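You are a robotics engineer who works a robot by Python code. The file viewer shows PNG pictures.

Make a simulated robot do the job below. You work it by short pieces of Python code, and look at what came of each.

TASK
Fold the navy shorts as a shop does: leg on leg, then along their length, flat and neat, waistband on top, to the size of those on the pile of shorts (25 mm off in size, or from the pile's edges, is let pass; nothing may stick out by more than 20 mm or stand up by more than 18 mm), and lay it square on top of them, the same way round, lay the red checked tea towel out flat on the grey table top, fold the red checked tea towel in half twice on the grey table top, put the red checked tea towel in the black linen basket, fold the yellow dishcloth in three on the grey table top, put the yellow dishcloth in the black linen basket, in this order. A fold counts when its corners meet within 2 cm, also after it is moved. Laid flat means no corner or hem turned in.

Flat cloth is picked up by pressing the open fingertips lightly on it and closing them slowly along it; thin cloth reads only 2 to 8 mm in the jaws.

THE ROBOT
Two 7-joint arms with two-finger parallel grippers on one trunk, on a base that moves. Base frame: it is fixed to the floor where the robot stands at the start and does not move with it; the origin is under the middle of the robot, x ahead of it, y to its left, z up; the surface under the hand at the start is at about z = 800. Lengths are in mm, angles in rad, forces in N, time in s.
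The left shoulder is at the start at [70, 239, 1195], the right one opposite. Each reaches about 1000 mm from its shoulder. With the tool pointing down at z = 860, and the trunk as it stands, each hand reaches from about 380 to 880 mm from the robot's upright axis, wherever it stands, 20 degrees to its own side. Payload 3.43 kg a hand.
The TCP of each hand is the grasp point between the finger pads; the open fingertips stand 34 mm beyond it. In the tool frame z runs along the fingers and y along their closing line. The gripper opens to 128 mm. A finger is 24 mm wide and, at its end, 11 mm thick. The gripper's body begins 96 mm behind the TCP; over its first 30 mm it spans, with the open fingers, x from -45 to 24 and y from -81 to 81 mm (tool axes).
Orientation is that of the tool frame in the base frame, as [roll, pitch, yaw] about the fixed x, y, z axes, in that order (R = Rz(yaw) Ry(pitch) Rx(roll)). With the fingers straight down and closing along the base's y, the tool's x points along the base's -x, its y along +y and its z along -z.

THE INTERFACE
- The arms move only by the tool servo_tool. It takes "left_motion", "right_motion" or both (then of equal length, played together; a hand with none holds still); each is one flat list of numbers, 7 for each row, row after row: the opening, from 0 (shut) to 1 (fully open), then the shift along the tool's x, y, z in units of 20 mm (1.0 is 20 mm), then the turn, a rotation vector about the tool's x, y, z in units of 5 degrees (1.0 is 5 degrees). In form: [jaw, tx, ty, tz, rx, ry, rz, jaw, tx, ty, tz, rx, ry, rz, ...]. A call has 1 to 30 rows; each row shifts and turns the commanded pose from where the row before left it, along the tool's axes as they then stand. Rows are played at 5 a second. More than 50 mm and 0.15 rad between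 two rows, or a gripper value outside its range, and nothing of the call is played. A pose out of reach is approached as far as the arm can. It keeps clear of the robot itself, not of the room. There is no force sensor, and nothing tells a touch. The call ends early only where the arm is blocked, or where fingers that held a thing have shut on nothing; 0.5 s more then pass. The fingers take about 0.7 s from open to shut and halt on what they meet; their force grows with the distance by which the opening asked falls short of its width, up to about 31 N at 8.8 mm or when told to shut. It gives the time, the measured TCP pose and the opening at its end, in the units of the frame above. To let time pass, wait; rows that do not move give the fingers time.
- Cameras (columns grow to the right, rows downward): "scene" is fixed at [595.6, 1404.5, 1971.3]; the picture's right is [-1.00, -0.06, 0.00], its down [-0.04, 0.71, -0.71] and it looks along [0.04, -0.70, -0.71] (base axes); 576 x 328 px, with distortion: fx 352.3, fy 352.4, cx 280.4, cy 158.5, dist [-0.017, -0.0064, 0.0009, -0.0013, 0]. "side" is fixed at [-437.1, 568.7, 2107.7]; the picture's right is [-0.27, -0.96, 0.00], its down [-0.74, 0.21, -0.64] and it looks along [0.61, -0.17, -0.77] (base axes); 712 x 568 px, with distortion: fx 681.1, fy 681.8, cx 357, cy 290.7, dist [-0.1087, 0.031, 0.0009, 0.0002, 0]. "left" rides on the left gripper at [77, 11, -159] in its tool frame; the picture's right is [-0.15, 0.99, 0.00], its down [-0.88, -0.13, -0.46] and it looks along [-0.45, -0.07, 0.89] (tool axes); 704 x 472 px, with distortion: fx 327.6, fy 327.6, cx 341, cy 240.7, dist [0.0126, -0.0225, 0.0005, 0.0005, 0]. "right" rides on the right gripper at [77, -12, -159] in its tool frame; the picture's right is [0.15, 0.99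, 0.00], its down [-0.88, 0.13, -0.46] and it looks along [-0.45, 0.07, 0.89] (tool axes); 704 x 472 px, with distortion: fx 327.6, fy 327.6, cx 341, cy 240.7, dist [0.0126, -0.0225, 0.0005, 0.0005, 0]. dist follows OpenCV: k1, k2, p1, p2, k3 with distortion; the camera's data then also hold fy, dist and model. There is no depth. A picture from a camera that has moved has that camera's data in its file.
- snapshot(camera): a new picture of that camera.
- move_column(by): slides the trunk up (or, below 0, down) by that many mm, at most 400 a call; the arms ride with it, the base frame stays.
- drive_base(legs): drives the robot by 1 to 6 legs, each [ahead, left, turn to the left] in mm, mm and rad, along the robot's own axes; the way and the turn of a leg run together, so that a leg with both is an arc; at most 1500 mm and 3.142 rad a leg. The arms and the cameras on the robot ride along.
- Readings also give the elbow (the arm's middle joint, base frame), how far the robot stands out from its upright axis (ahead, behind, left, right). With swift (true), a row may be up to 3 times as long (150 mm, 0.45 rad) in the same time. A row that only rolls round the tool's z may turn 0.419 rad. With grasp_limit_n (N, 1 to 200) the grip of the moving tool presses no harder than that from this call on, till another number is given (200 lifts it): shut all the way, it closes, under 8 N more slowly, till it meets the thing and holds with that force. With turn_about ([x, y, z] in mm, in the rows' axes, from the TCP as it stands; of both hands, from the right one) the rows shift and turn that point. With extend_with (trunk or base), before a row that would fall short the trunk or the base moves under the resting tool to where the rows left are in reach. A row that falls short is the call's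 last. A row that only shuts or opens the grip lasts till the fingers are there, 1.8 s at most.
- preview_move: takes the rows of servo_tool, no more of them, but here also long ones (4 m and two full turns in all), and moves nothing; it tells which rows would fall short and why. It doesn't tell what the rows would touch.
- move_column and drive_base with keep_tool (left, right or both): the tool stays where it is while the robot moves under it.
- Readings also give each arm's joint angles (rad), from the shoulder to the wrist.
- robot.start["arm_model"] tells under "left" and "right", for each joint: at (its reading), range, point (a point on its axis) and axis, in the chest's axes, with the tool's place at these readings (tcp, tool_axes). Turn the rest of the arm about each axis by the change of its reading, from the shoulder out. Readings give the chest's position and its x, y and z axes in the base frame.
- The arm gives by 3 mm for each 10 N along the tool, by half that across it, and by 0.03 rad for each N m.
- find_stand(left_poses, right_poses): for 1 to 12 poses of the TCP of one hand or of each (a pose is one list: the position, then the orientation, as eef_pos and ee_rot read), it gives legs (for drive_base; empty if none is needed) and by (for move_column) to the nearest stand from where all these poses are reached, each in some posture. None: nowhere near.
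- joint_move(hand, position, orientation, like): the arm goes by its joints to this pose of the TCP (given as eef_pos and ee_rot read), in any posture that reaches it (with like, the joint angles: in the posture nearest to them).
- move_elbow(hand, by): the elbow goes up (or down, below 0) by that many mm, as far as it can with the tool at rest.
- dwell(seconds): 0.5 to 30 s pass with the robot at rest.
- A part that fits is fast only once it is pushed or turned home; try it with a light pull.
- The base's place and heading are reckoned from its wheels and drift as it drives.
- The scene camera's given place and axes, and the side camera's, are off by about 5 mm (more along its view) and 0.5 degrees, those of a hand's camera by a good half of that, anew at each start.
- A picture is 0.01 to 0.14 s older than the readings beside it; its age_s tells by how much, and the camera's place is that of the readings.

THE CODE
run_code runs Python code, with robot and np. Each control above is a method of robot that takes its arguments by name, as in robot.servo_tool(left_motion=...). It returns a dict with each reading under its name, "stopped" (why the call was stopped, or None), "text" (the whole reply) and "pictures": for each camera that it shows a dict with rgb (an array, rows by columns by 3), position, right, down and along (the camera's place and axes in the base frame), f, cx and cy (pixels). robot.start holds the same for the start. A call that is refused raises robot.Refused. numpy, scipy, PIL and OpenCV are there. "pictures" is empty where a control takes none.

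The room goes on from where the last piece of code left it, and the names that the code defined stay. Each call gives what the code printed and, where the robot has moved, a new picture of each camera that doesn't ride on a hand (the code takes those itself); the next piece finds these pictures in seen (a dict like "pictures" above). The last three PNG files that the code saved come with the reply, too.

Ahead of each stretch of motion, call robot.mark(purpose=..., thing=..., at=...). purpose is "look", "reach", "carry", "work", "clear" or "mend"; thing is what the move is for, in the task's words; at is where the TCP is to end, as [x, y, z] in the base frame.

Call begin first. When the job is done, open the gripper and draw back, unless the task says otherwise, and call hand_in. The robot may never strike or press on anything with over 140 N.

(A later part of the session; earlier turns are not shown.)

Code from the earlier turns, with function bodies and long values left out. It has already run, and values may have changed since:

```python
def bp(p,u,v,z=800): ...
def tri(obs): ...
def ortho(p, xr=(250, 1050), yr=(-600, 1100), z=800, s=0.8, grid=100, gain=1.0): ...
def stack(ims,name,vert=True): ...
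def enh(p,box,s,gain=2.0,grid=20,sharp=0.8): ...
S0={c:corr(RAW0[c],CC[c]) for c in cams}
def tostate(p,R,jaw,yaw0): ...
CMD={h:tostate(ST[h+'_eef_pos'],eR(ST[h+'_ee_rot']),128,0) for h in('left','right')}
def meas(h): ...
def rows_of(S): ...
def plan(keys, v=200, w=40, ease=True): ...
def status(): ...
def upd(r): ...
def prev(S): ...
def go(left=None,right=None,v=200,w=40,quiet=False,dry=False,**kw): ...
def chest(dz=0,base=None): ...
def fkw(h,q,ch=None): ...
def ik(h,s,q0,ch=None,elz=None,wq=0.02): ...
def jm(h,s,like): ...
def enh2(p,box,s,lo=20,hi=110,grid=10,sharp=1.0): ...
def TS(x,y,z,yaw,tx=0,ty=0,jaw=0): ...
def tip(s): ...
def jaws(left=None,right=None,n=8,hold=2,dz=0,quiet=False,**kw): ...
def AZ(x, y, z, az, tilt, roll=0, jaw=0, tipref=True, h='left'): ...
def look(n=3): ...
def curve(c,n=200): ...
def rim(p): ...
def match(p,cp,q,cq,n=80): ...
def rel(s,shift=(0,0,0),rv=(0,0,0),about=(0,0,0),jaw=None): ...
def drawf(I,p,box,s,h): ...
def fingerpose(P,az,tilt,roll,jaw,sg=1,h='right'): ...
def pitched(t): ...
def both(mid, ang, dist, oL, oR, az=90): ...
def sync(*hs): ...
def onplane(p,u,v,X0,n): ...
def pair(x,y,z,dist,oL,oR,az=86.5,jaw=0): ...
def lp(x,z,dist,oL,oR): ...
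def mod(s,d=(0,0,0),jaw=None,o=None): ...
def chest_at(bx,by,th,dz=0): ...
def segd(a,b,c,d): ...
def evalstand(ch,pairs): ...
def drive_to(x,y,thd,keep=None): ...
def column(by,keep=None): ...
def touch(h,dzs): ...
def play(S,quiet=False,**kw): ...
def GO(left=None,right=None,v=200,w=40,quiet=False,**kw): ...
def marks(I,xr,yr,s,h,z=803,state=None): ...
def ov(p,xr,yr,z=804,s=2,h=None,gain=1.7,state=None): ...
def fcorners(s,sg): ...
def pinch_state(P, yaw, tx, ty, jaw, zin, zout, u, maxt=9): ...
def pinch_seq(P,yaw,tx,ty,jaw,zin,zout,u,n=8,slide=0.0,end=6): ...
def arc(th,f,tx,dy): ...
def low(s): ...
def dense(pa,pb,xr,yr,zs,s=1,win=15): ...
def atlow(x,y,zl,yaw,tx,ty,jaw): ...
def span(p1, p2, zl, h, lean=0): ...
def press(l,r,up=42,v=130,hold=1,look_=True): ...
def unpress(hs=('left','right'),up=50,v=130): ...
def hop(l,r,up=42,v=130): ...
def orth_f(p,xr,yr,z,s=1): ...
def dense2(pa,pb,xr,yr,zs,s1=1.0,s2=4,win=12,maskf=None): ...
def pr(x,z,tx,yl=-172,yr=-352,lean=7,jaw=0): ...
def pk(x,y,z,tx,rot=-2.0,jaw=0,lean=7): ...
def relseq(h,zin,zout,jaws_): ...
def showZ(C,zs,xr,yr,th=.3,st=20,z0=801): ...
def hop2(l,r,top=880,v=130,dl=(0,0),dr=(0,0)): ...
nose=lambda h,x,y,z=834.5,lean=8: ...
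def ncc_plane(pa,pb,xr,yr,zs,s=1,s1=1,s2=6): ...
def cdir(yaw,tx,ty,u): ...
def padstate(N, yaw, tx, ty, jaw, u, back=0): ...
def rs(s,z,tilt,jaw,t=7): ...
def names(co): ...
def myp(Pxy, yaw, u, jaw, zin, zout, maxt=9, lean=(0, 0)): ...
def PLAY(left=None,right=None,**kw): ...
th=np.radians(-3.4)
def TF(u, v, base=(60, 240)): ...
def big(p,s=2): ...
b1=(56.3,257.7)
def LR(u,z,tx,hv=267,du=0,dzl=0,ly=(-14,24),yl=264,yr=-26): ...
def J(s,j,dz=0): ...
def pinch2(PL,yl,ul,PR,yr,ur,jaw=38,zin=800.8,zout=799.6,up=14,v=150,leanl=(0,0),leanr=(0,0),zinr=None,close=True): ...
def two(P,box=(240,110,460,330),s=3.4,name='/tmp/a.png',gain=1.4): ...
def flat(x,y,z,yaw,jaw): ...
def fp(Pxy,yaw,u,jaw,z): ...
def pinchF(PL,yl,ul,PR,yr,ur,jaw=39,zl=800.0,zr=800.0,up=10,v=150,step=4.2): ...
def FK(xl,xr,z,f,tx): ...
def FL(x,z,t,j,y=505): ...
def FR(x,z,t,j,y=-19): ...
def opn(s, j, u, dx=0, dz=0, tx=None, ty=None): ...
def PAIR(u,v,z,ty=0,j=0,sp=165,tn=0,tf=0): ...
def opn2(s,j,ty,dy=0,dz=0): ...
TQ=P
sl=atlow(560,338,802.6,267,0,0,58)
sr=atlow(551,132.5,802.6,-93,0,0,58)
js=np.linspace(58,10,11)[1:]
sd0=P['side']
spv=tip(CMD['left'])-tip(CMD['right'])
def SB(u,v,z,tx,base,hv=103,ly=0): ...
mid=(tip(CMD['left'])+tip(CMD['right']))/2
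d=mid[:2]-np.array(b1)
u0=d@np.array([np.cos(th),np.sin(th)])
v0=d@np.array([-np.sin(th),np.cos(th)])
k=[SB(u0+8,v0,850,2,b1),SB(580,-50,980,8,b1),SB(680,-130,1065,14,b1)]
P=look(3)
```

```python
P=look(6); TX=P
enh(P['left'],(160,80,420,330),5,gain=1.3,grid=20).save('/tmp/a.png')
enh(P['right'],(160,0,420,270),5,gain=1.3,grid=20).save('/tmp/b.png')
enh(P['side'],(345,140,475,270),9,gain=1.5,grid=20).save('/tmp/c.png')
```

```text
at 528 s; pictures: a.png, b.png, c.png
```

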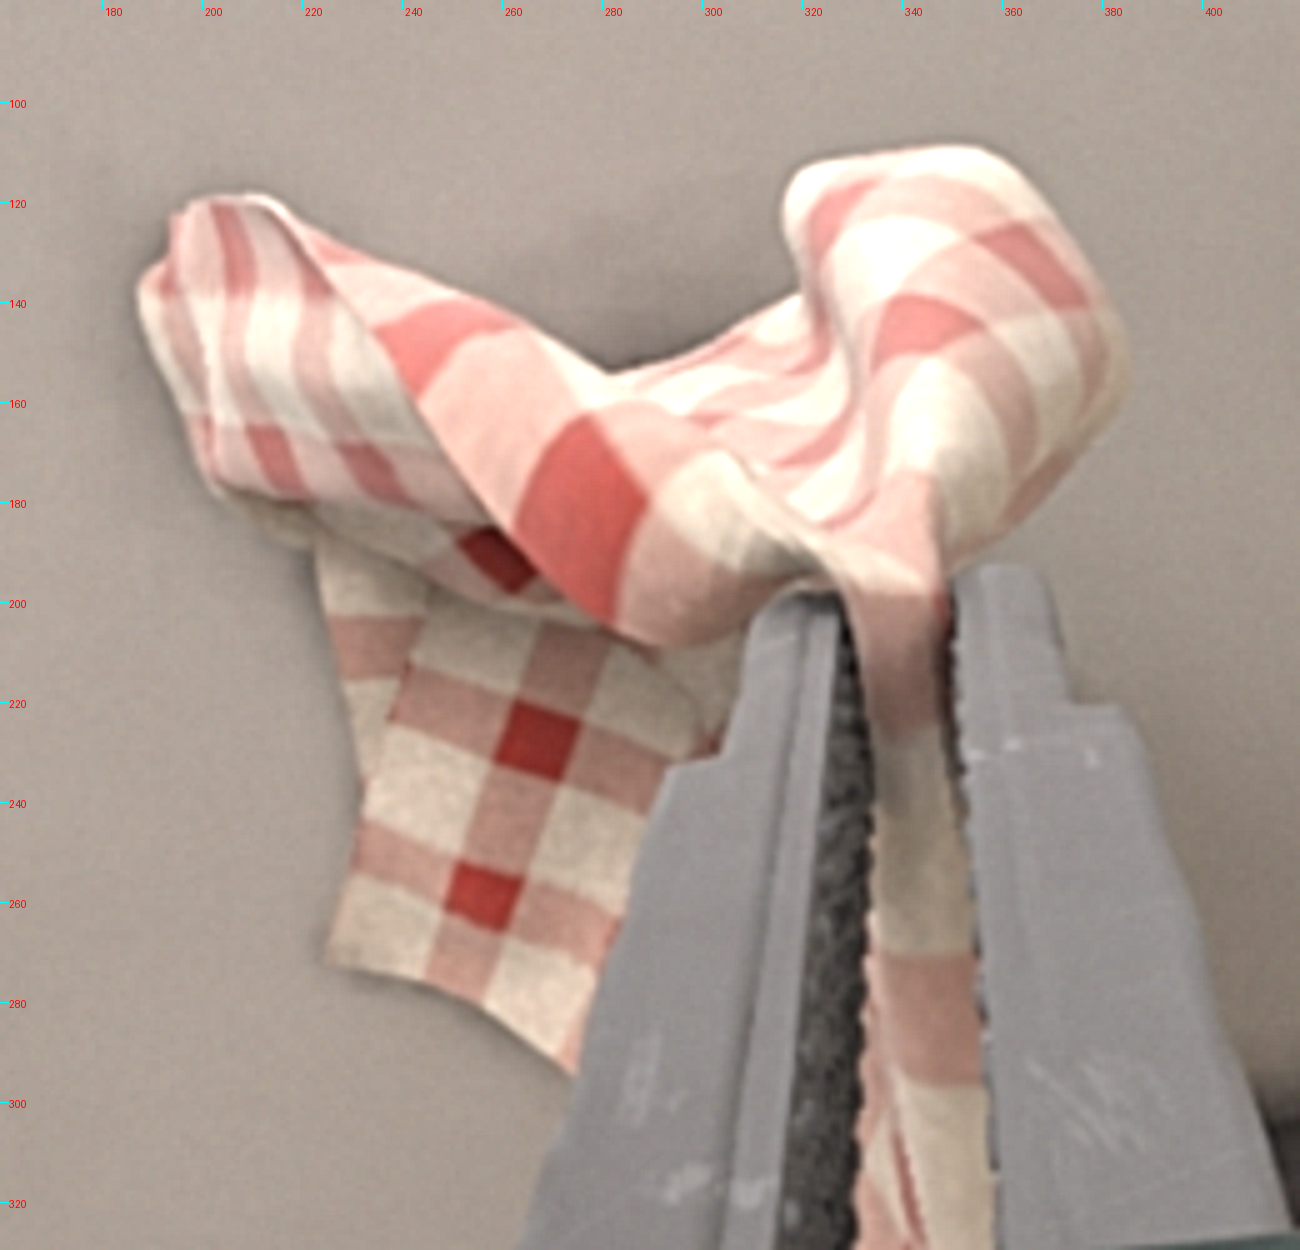

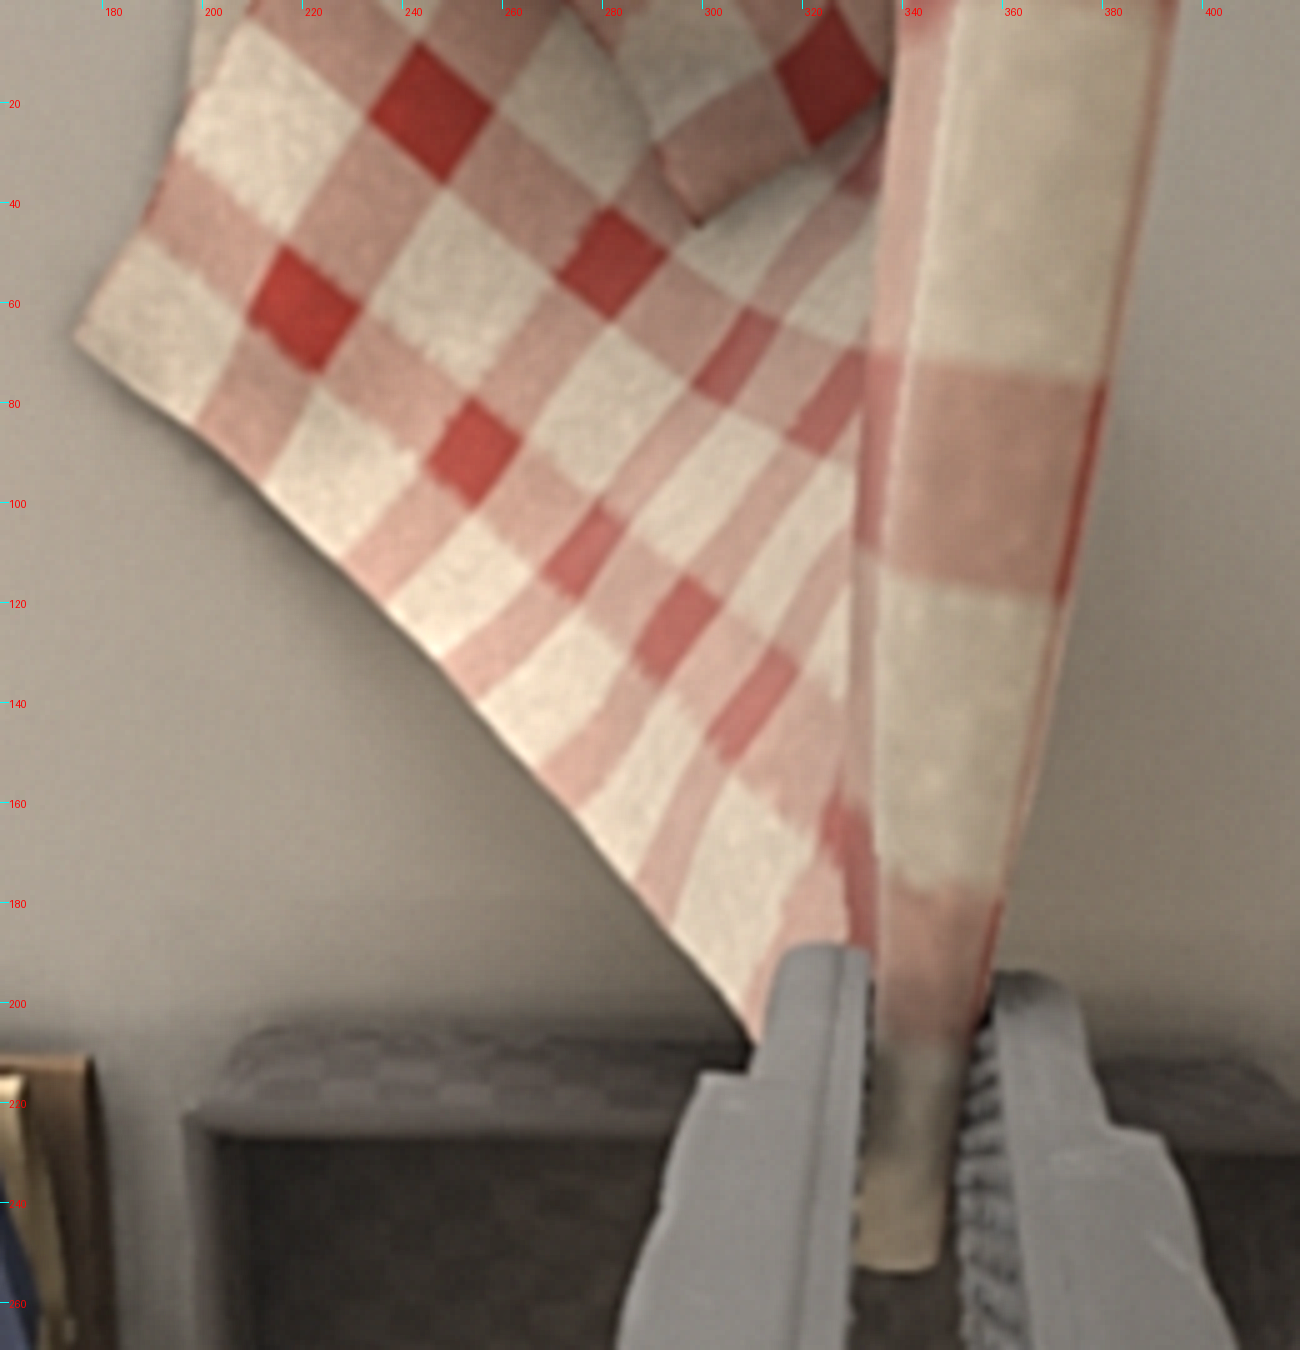

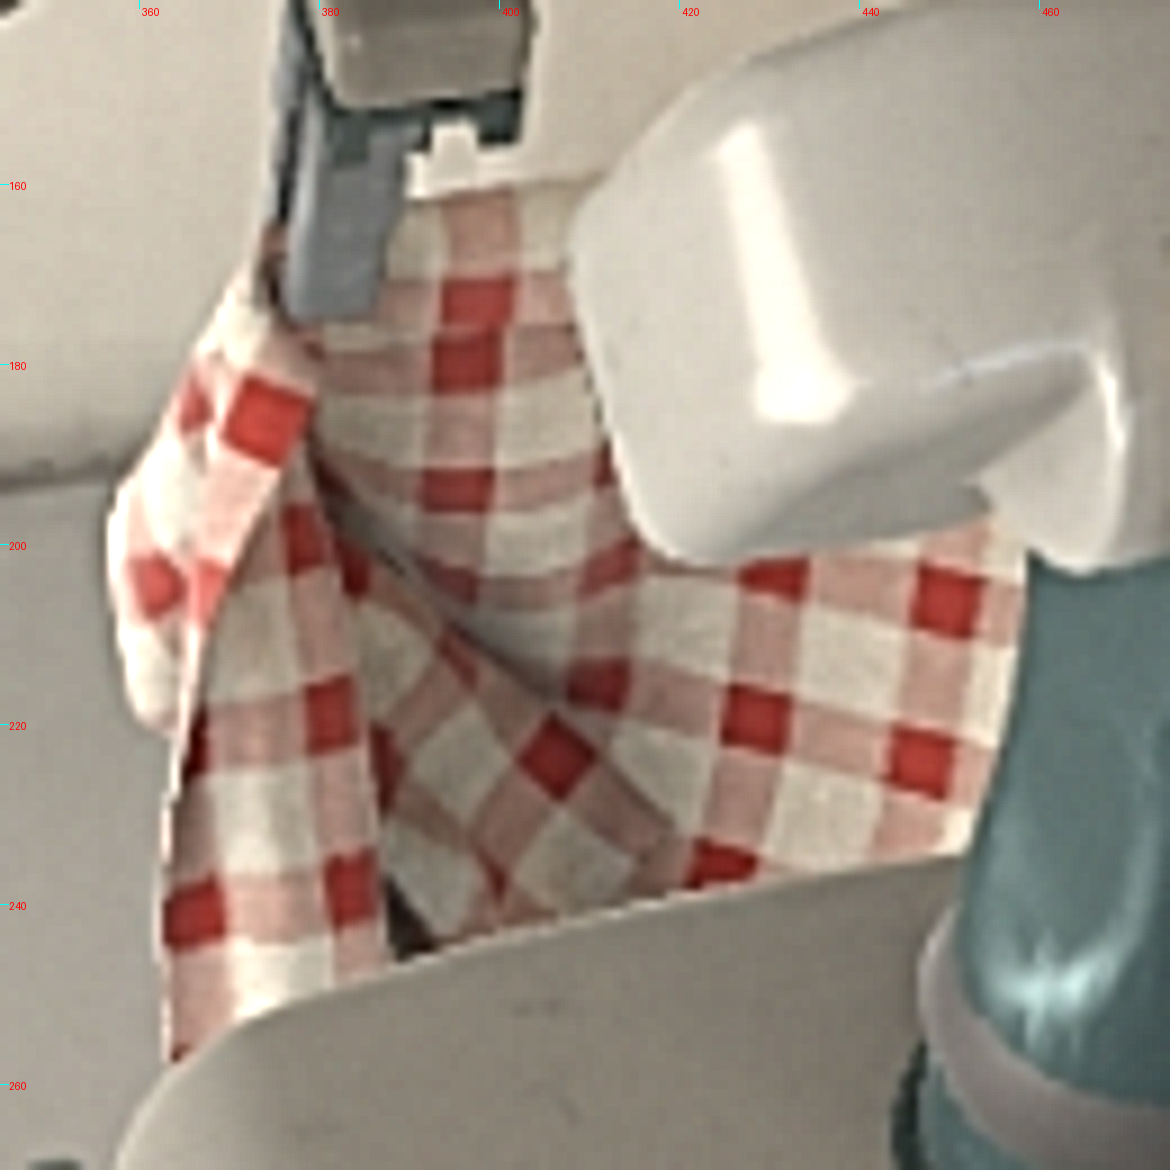

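```python
L=P['left'];Rr=P['right']
print('A',tri([(L,224,272),(Rr,174,66.5)]))
print('redA',tri([(L,256,259),(Rr,220,62)]))
print('red2',tri([(L,267,228),(Rr,246,22)]))
for n,px in (('tipL',(208,119)),('c2',(188,137)),('e',(222,190))): print(n,bp(L,*px,803))
print('corner?',bp(Rr,299,44,803),bp(Rr,299,44,830),tri([(L,300,226),(Rr,299,44)]))
print(tri([(L,208,119),(P['scene'],287,152)]))
stack([ortho(L,(520,900),(0,380),803,2,50,1.3),ortho(Rr,(520,900),(0,380),803,2,50,1.3)],'/tmp/a.png',vert=False)
```

```text
A (array([592.05,  48.52, 813.43]), [array([ 0.1, -0. ]), array([-0.1, -0. ])])
redA (array([641.03,  57.23, 820.32]), [array([-0.2,  0. ]), array([0.3, 0.1])])
red2 (array([669.75,  97.75, 819.51]), [array([-0.1,  0. ]), array([0.2, 0.1])])
tipL [644.27 247.72 803.  ]
c2 [614.51 233.47 803.  ]
e [629.28 160.52 803.  ]
corner? [728.82  84.09 803.  ] [725.3   82.79 830.  ] (array([720.52,  84.7 , 818.56]), [array([ 4.5, -0.2]), array([-5.5, -2.1])])
(array([633.55, 246.49, 823.33]), [array([-10.9,   4.8]), array([-2.9,  0.5])])
at 528 s; pictures: a.png
```

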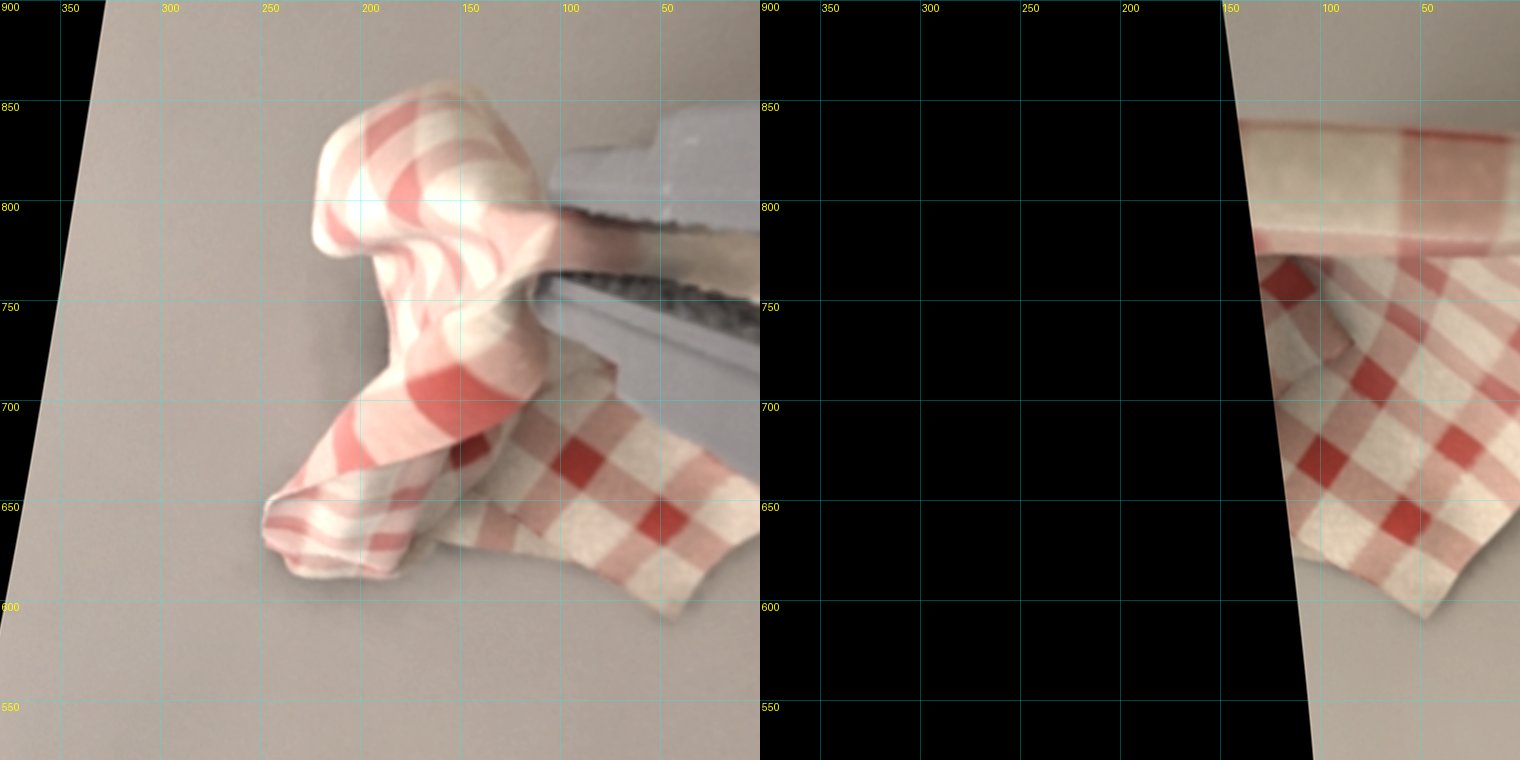

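```python
robot.mark(purpose="mend",thing="red checked tea towel",at=[820,160,960])
k=[SB(725,-142,1010,14,b1),SB(775,-150,925,14,b1)]
GO(left=[p[0] for p in k],right=[p[1] for p in k],v=110,w=40)
P=look(4); TY=P
big(P['left'],2).save('/tmp/a.png')
enh(P['scene'],(235,95,315,170),12,gain=1.3,grid=20).save('/tmp/b.png')
big(P['right'],1.5).save('/tmp/c.png')
```

```text
left meas [819.5 165.7 958.4 267.   14.1  -0.   11.9] err [ 0.6  0.9  0.4  0.   0.1 -0. ] q [ 1.23 -0.01 -1.26  0.99 -2.24  1.49  2.5 ] elb [545.0, 432.0, 1185.0]
right meas [810.  -40.6 958.9 -92.9  14.1  -0.2  12.6] err [ 0.1  0.4  0.9  0.1  0.1 -0.2] q [ 1.33  0.6  -1.48  1.32 -1.92  1.28 -0.82] elb [464.0, -220.0, 1230.0]
t 530.2 chest [64.0, 253.9, 1316.7] base [56.3, 257.8, -0.057]
at 530 s; pictures: scene, side, a.png, b.png, c.png
```

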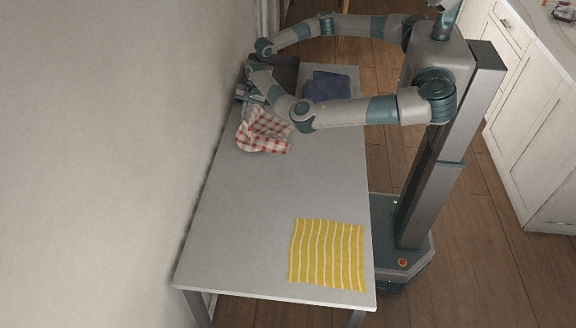

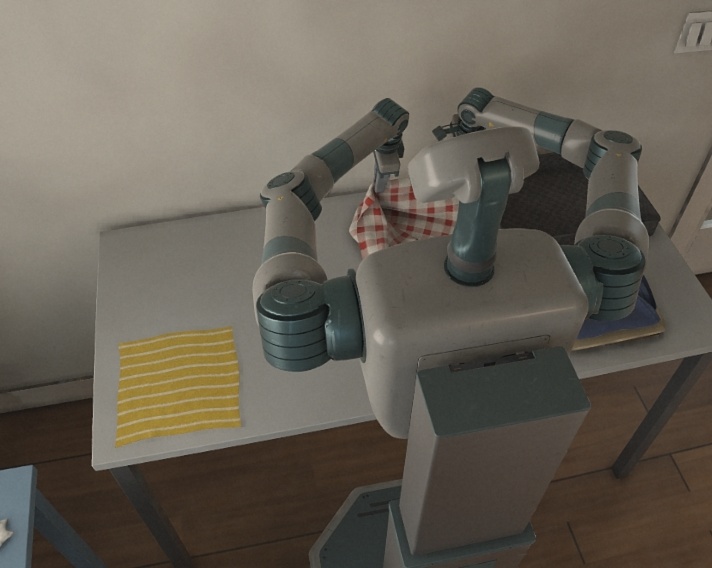

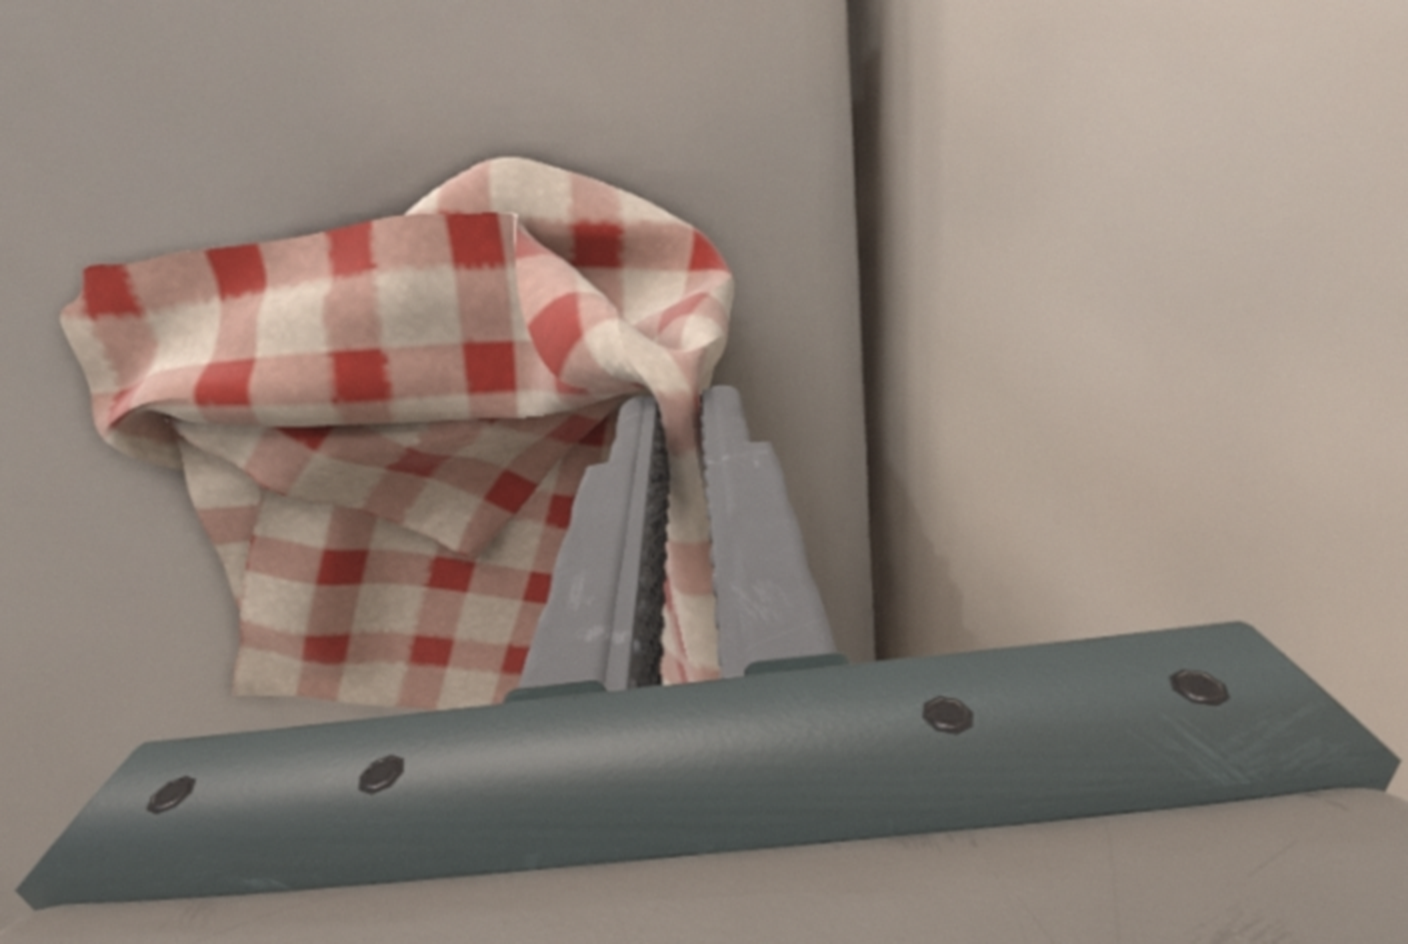

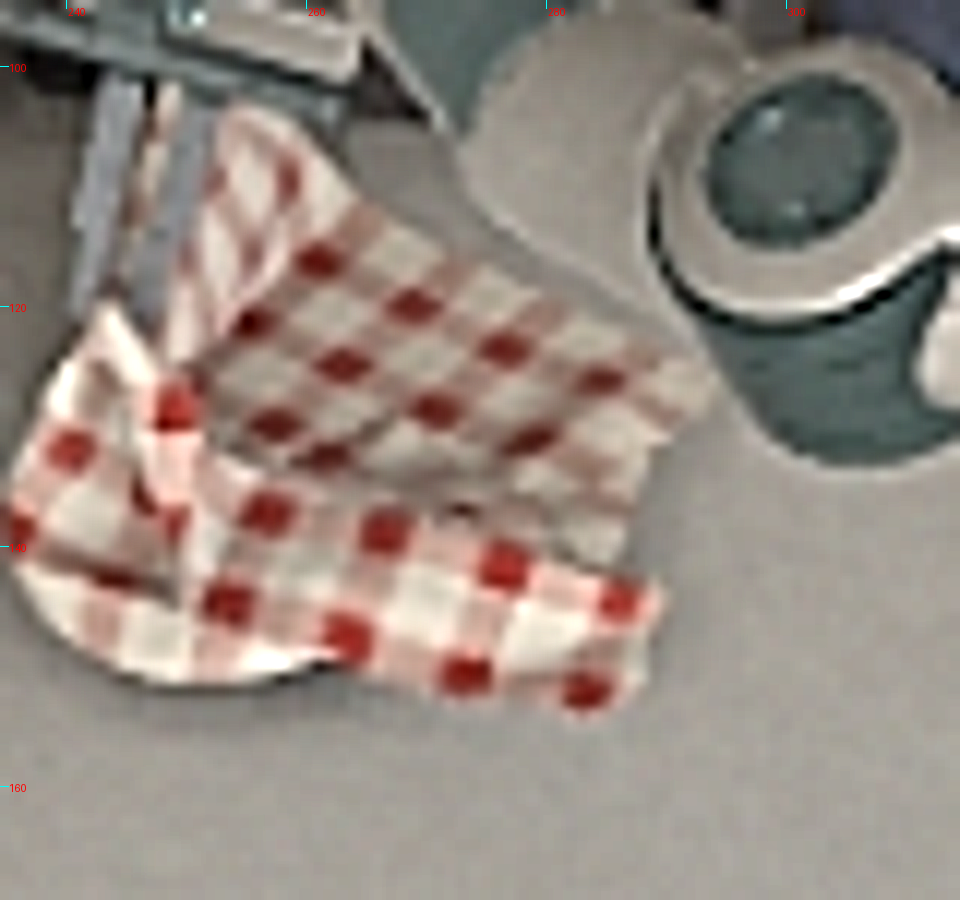

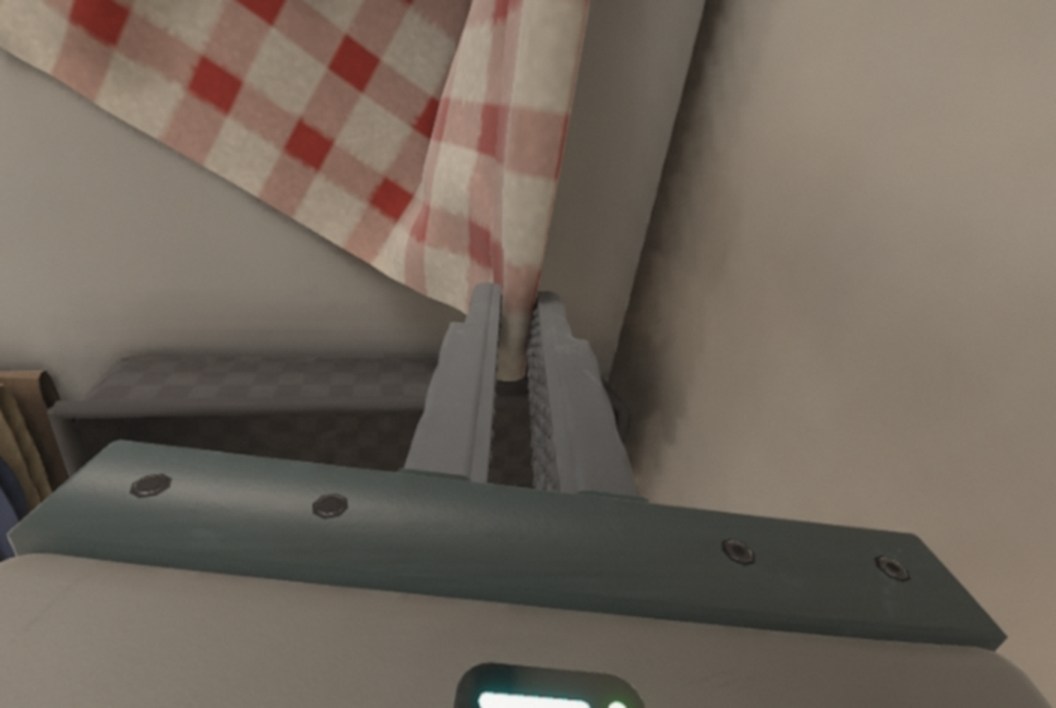

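```python
for px in ((42,133),(31,158),(118,135),(258,107),(52,215)): print(px,bp(P['left'],*px,806))
s=CMD['left'].copy()
PLAY(left=[J(s,22),J(s,34),J(s,40,6)],quiet=True)
robot.mark(purpose="reach",thing="red checked tea towel",at=[635,232,835])
GO(left=[TS(790,190,950,245,10,0,42),TS(640,232,870,172,0,0,44)],v=170,w=55)
P=look(4); TZ=P
big(P['left'],2).save('/tmp/a.png')
ortho(P['left'],(560,760),(130,330),803,5,20,1.3).save('/tmp/c.png')
```

```text
(42, 133) [637.02 247.49 806.  ]
(31, 158) [620.34 232.56 806.  ]
(118, 135) [687.02 233.24 806.  ]
(258, 107) [798.74 229.34 806.  ]
(52, 215) [610.81 186.63 806.  ]
left meas [640.3 233.2 903.8 172.1   0.3  -0.1  42.8] err [ 0.3  1.2 -0.2  0.1  0.3 -0.1] q [ 1.17  0.28 -1.47  1.61 -1.96  1.56  1.22] elb [533.0, 558.0, 1156.0]
right meas [810.  -40.3 958.6 -93.   14.1  -0.2  12.6] err [ 0.1  0.7  0.6  0.   0.1 -0.2] q [ 1.33  0.59 -1.48  1.32 -1.92  1.28 -0.82] elb [464.0, -220.0, 1230.0]
t 534.8 chest [63.6, 254.5, 1316.7] base [56.3, 257.8, -0.057]
at 535 s; pictures: scene, side, a.png, c.png
```

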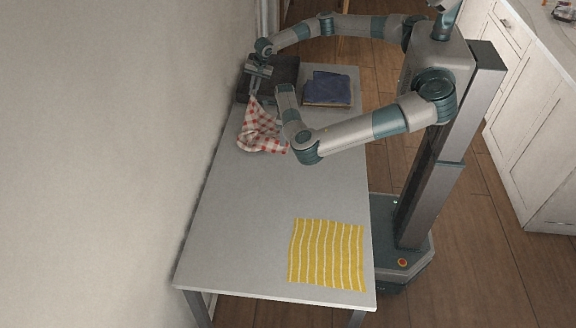

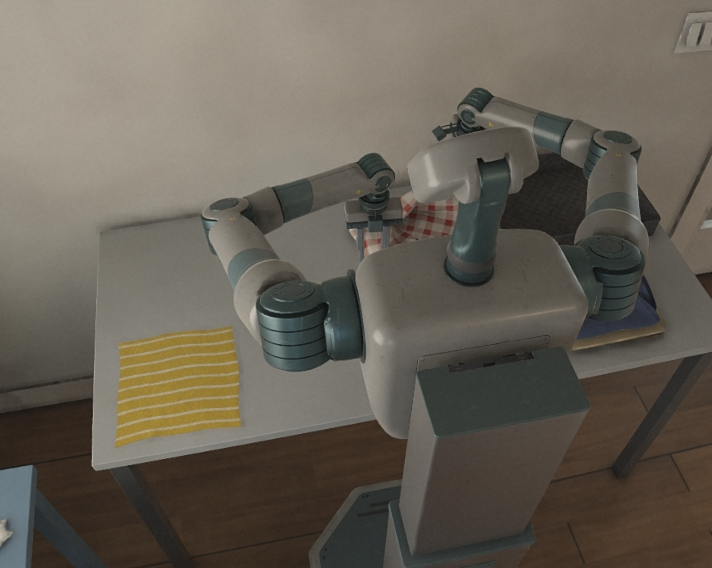

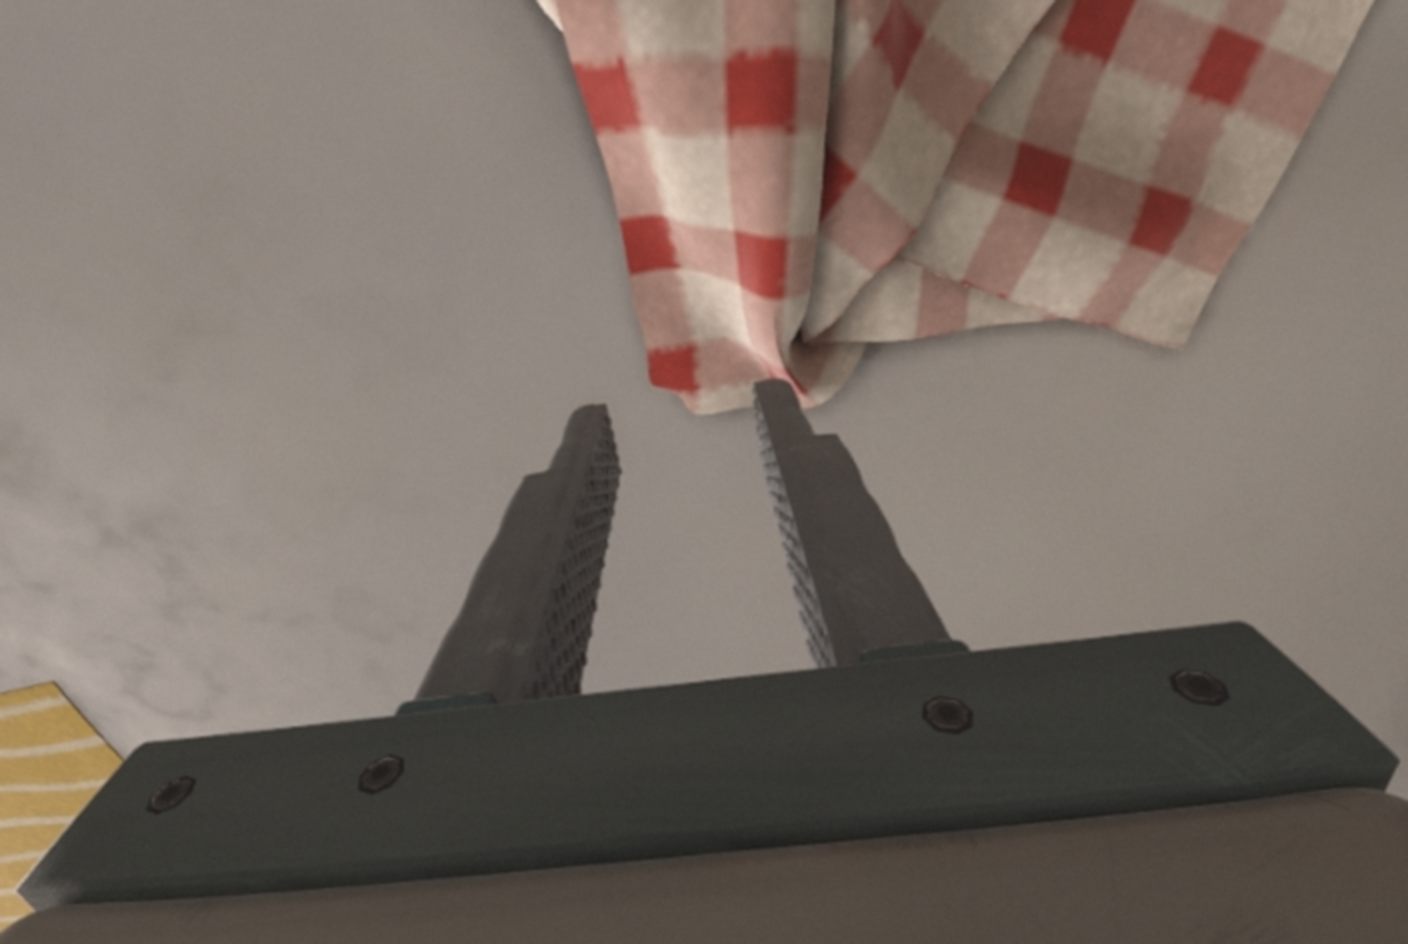

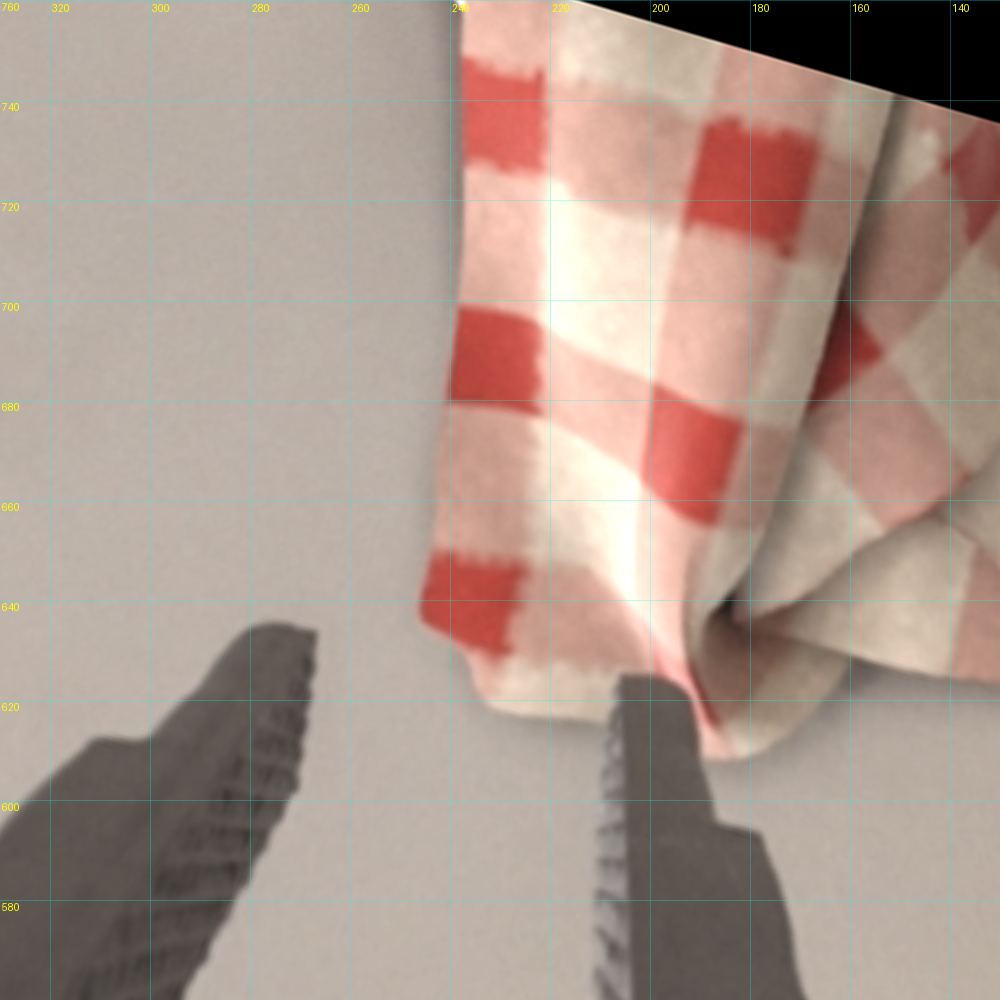

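```python
sl=atlow(643.5,222,800.2,172,0,0,40)
GO(left=[J(sl,40,28)],v=90,w=40,quiet=True)
GO(left=[sl],v=35,w=40)
P=look(2); a=enh(P['left'],(240,110,460,330),3.4,gain=1.4,grid=20)
js=np.linspace(40,4,9)[1:]
PLAY(left=[J(sl,j) for j in js]+[J(sl,0,1.5)])
P=look(2); b=enh(P['left'],(240,110,460,330),3.4,gain=1.4,grid=20)
stack([a,b],'/tmp/a.png',vert=False)
```

```text
left meas [643.8 222.8 836.5 172.1   0.2  -0.1  40. ] err [ 0.3  0.8  2.3  0.1  0.2 -0.1] q [ 1.09  0.24 -1.51  1.47 -2.04  1.46  1.16] elb [521.0, 538.0, 1124.0]
right meas [809.6 -40.4 959.  -93.   14.1  -0.2  12.6] err [-0.3  0.6  1.   0.   0.1 -0.2] q [ 1.33  0.59 -1.48  1.32 -1.92  1.28 -0.82] elb [464.0, -220.0, 1230.0]
t 537.2 chest [63.0, 254.5, 1316.9] base [56.4, 257.8, -0.057]
left meas [644.  222.6 836.6 171.8  -0.3   0.1   2.9] err [ 0.5  0.6  0.9 -0.2 -0.3  0.1] q [ 1.09  0.23 -1.51  1.46 -2.03  1.47  1.15] elb [522.0, 536.0, 1124.0]
right meas [809.9 -40.5 958.5 -93.   14.1  -0.2  12.6] err [-0.   0.5  0.5  0.   0.1 -0.2] q [ 1.33  0.59 -1.48  1.32 -1.92  1.28 -0.82] elb [464.0, -220.0, 1230.0]
t 540.8 chest [63.2, 254.3, 1316.7] base [56.3, 257.8, -0.057]
at 541 s; pictures: scene, side, a.png
```

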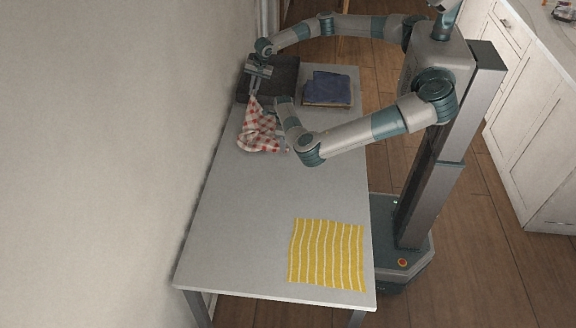

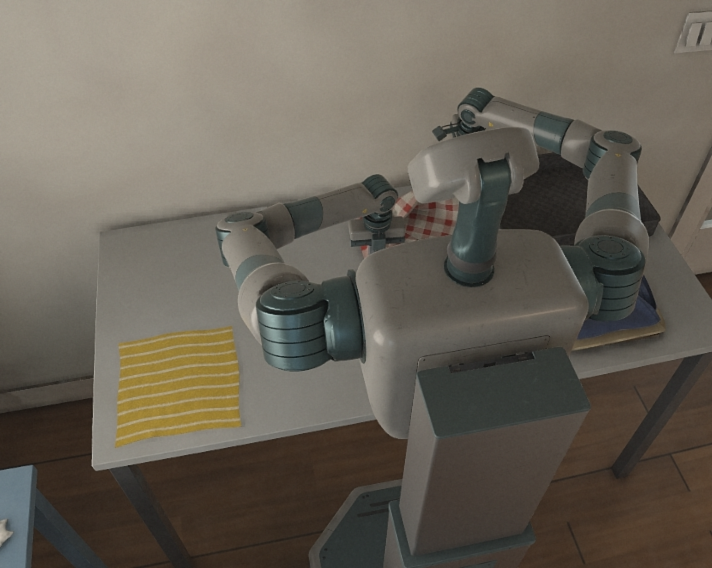

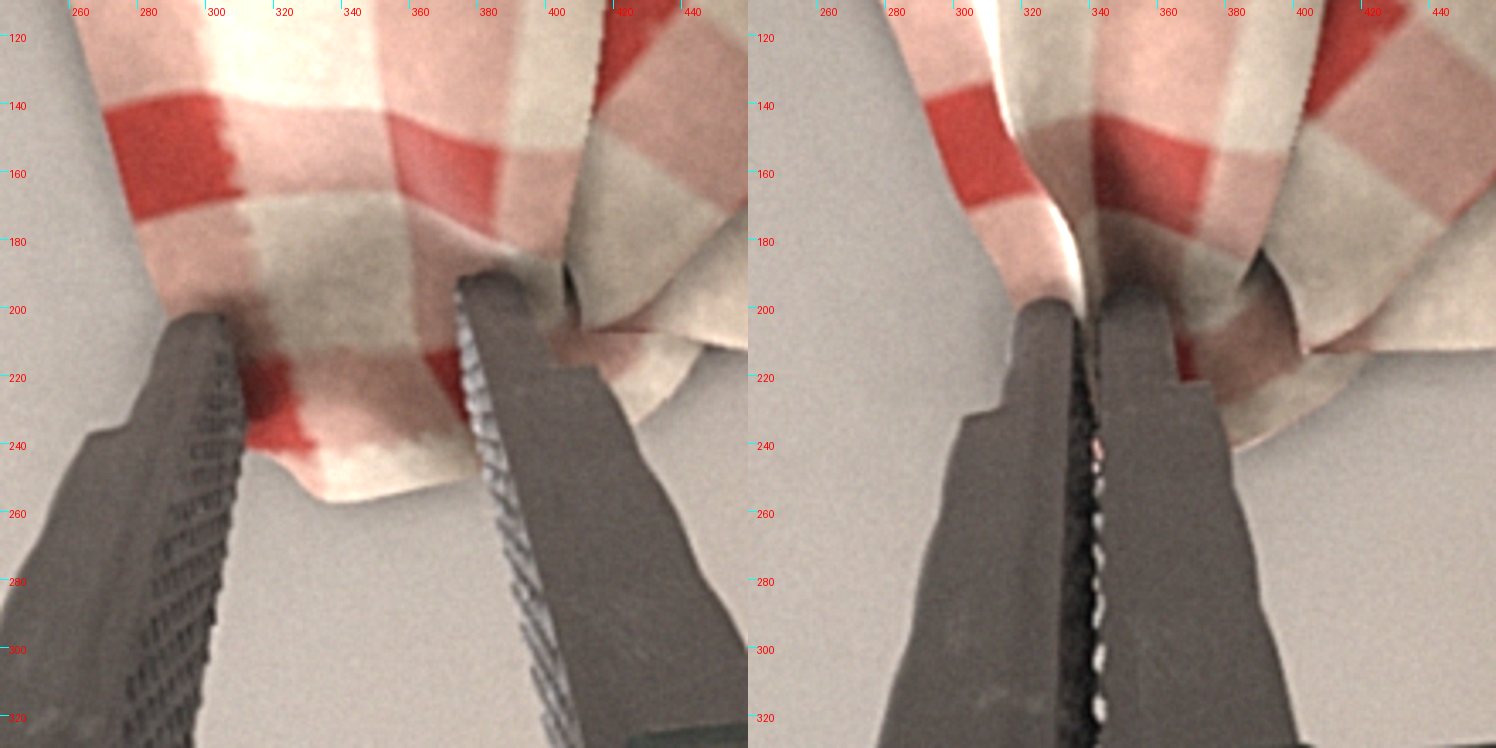

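```python
def HH(u,z,tx,hv=251,ly=8,v=0,dul=0):
    return TS(*TF(u+dul,v+hv,b1),z,87,tx,-ly,0),TS(*TF(u,v-hv,b1),z,-93,tx,ly,0)
lk=[TS(645,240,850,165,0,0,0),TS(660,350,1020,125,4,-4,0),HH(600,1195,8,hv=246)[0],HH(430,1195,0)[0]]
rk=[TS(805,-38,960,-93,13,2,0),TS(745,-30,1080,-93,11,5,0),HH(600,1195,8,hv=246)[1],HH(430,1195,0)[1]]
rest=[HH(430,1160,0),HH(510,1115,2),HH(650,975,6),HH(705,955,8),HH(660,925,8),HH(560,840,6)]
go(left=lk+[p[0] for p in rest],right=rk+[p[1] for p in rest],dry=True)
robot.mark(purpose="work",thing="red checked tea towel",at=[float(v) for v in HH(525,806,6)[0][:3]])
GO(left=lk,right=rk,v=170,w=50)
P=look(3)
stack([big(P['left'],1),big(P['right'],1)],'/tmp/a.png',vert=False)
enh(P['scene'],(270,40,390,200),7,gain=1.4,grid=20).save('/tmp/b.png')
```

```text
preview 37 rows: every row is in reach
left meas [ 500.9  490.1 1228.    87.2    0.2   -8.     2.9] err [ 0.5  2.6 -0.7  0.2  0.2 -0. ] q [ 1.64  1.03 -1.16  2.29 -1.2   1.75 -0.23] elb [406.0, 828.0, 1347.0]
right meas [ 470.6  -20.9 1229.6  -93.    -0.3    8.2   12.6] err [-0.1  2.2  0.9 -0.  -0.3  0.2] q [ 1.7   1.02 -1.23  2.28 -1.18  1.73 -0.24] elb [341.0, -349.0, 1358.0]
t 545.3 chest [61.6, 255.6, 1315.9] base [56.3, 257.8, -0.057]
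at 545 s; pictures: scene, side, a.png, b.png
```

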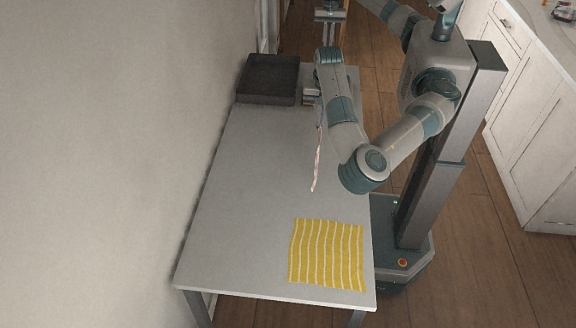

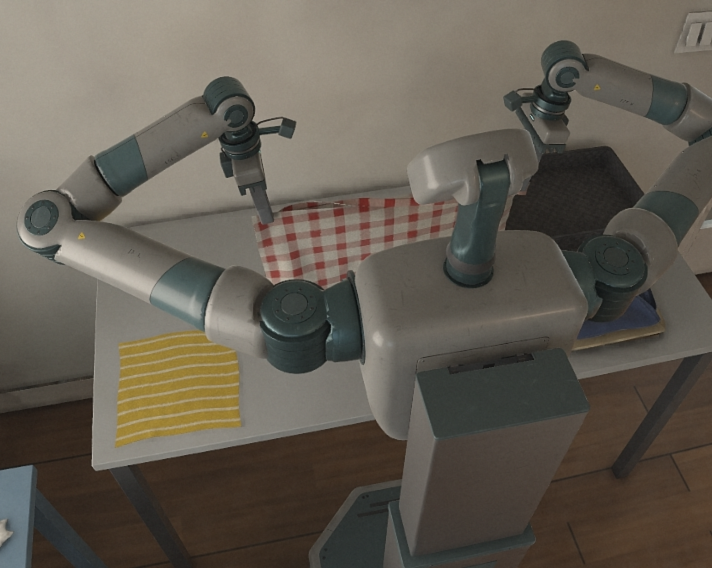

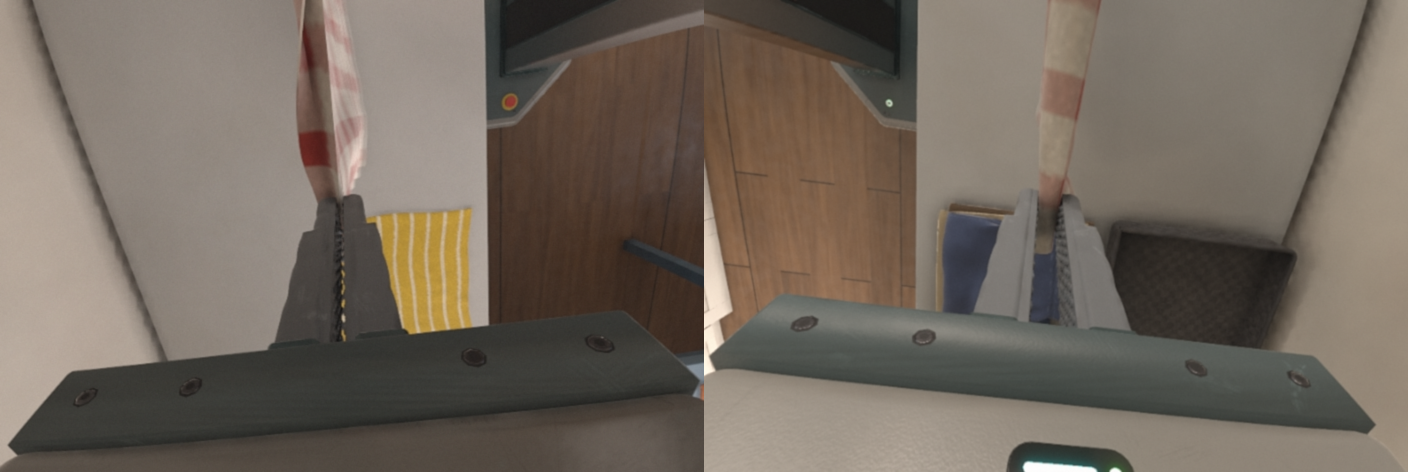

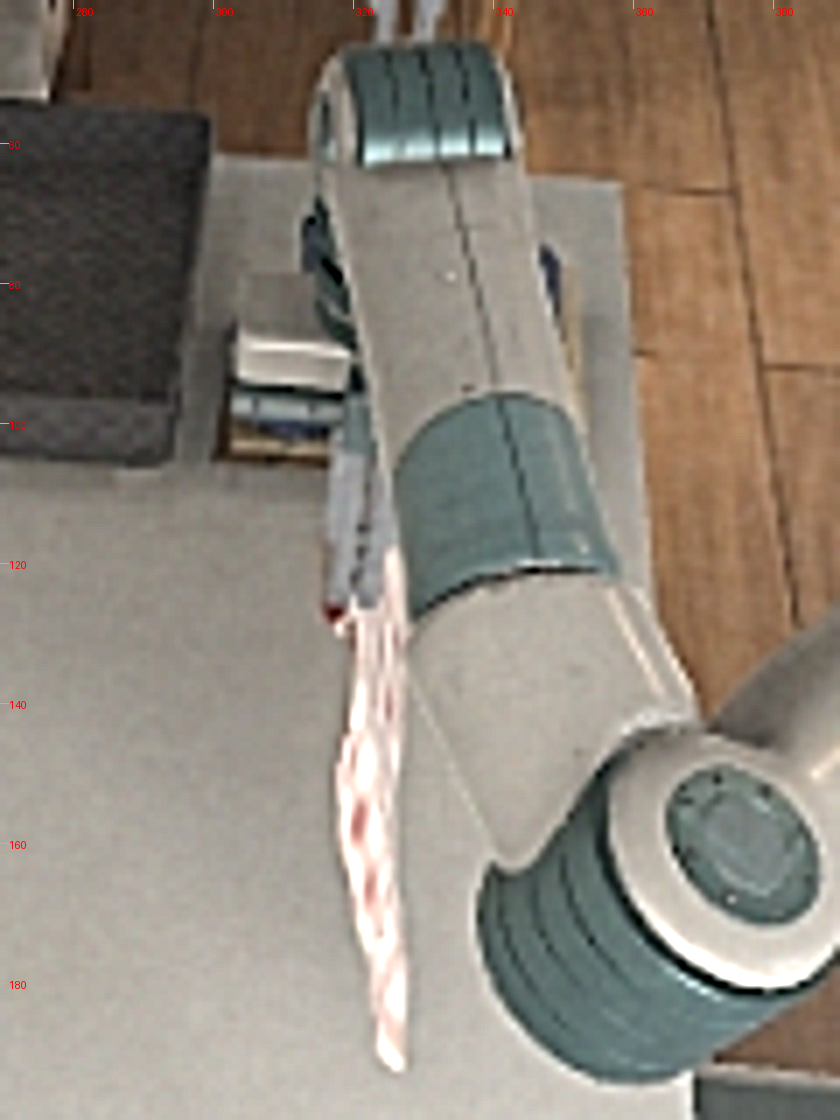

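```python
status()
P=look(1)
print(P.keys())
from PIL import Image
Image.fromarray(P['side']['rgb']).save('side.png'); Image.fromarray(P['scene']['rgb']).save('scene.png')
```

```text
left meas [ 500.9  490.1 1228.    87.2    0.2   -8.     2.9] err [ 0.5  2.6 -0.7  0.2  0.2 -0. ] q [ 1.64  1.03 -1.16  2.29 -1.2   1.75 -0.23] elb [406.0, 828.0, 1347.0]
right meas [ 470.6  -20.9 1229.6  -93.    -0.3    8.2   12.6] err [-0.1  2.2  0.9 -0.  -0.3  0.2] q [ 1.7   1.02 -1.23  2.28 -1.18  1.73 -0.24] elb [341.0, -349.0, 1358.0]
t 545.3 chest [61.6, 255.6, 1315.9] base [56.3, 257.8, -0.057]
dict_keys(['scene', 'side', 'left', 'right'])
at 548 s; pictures: side.png, scene.png
```

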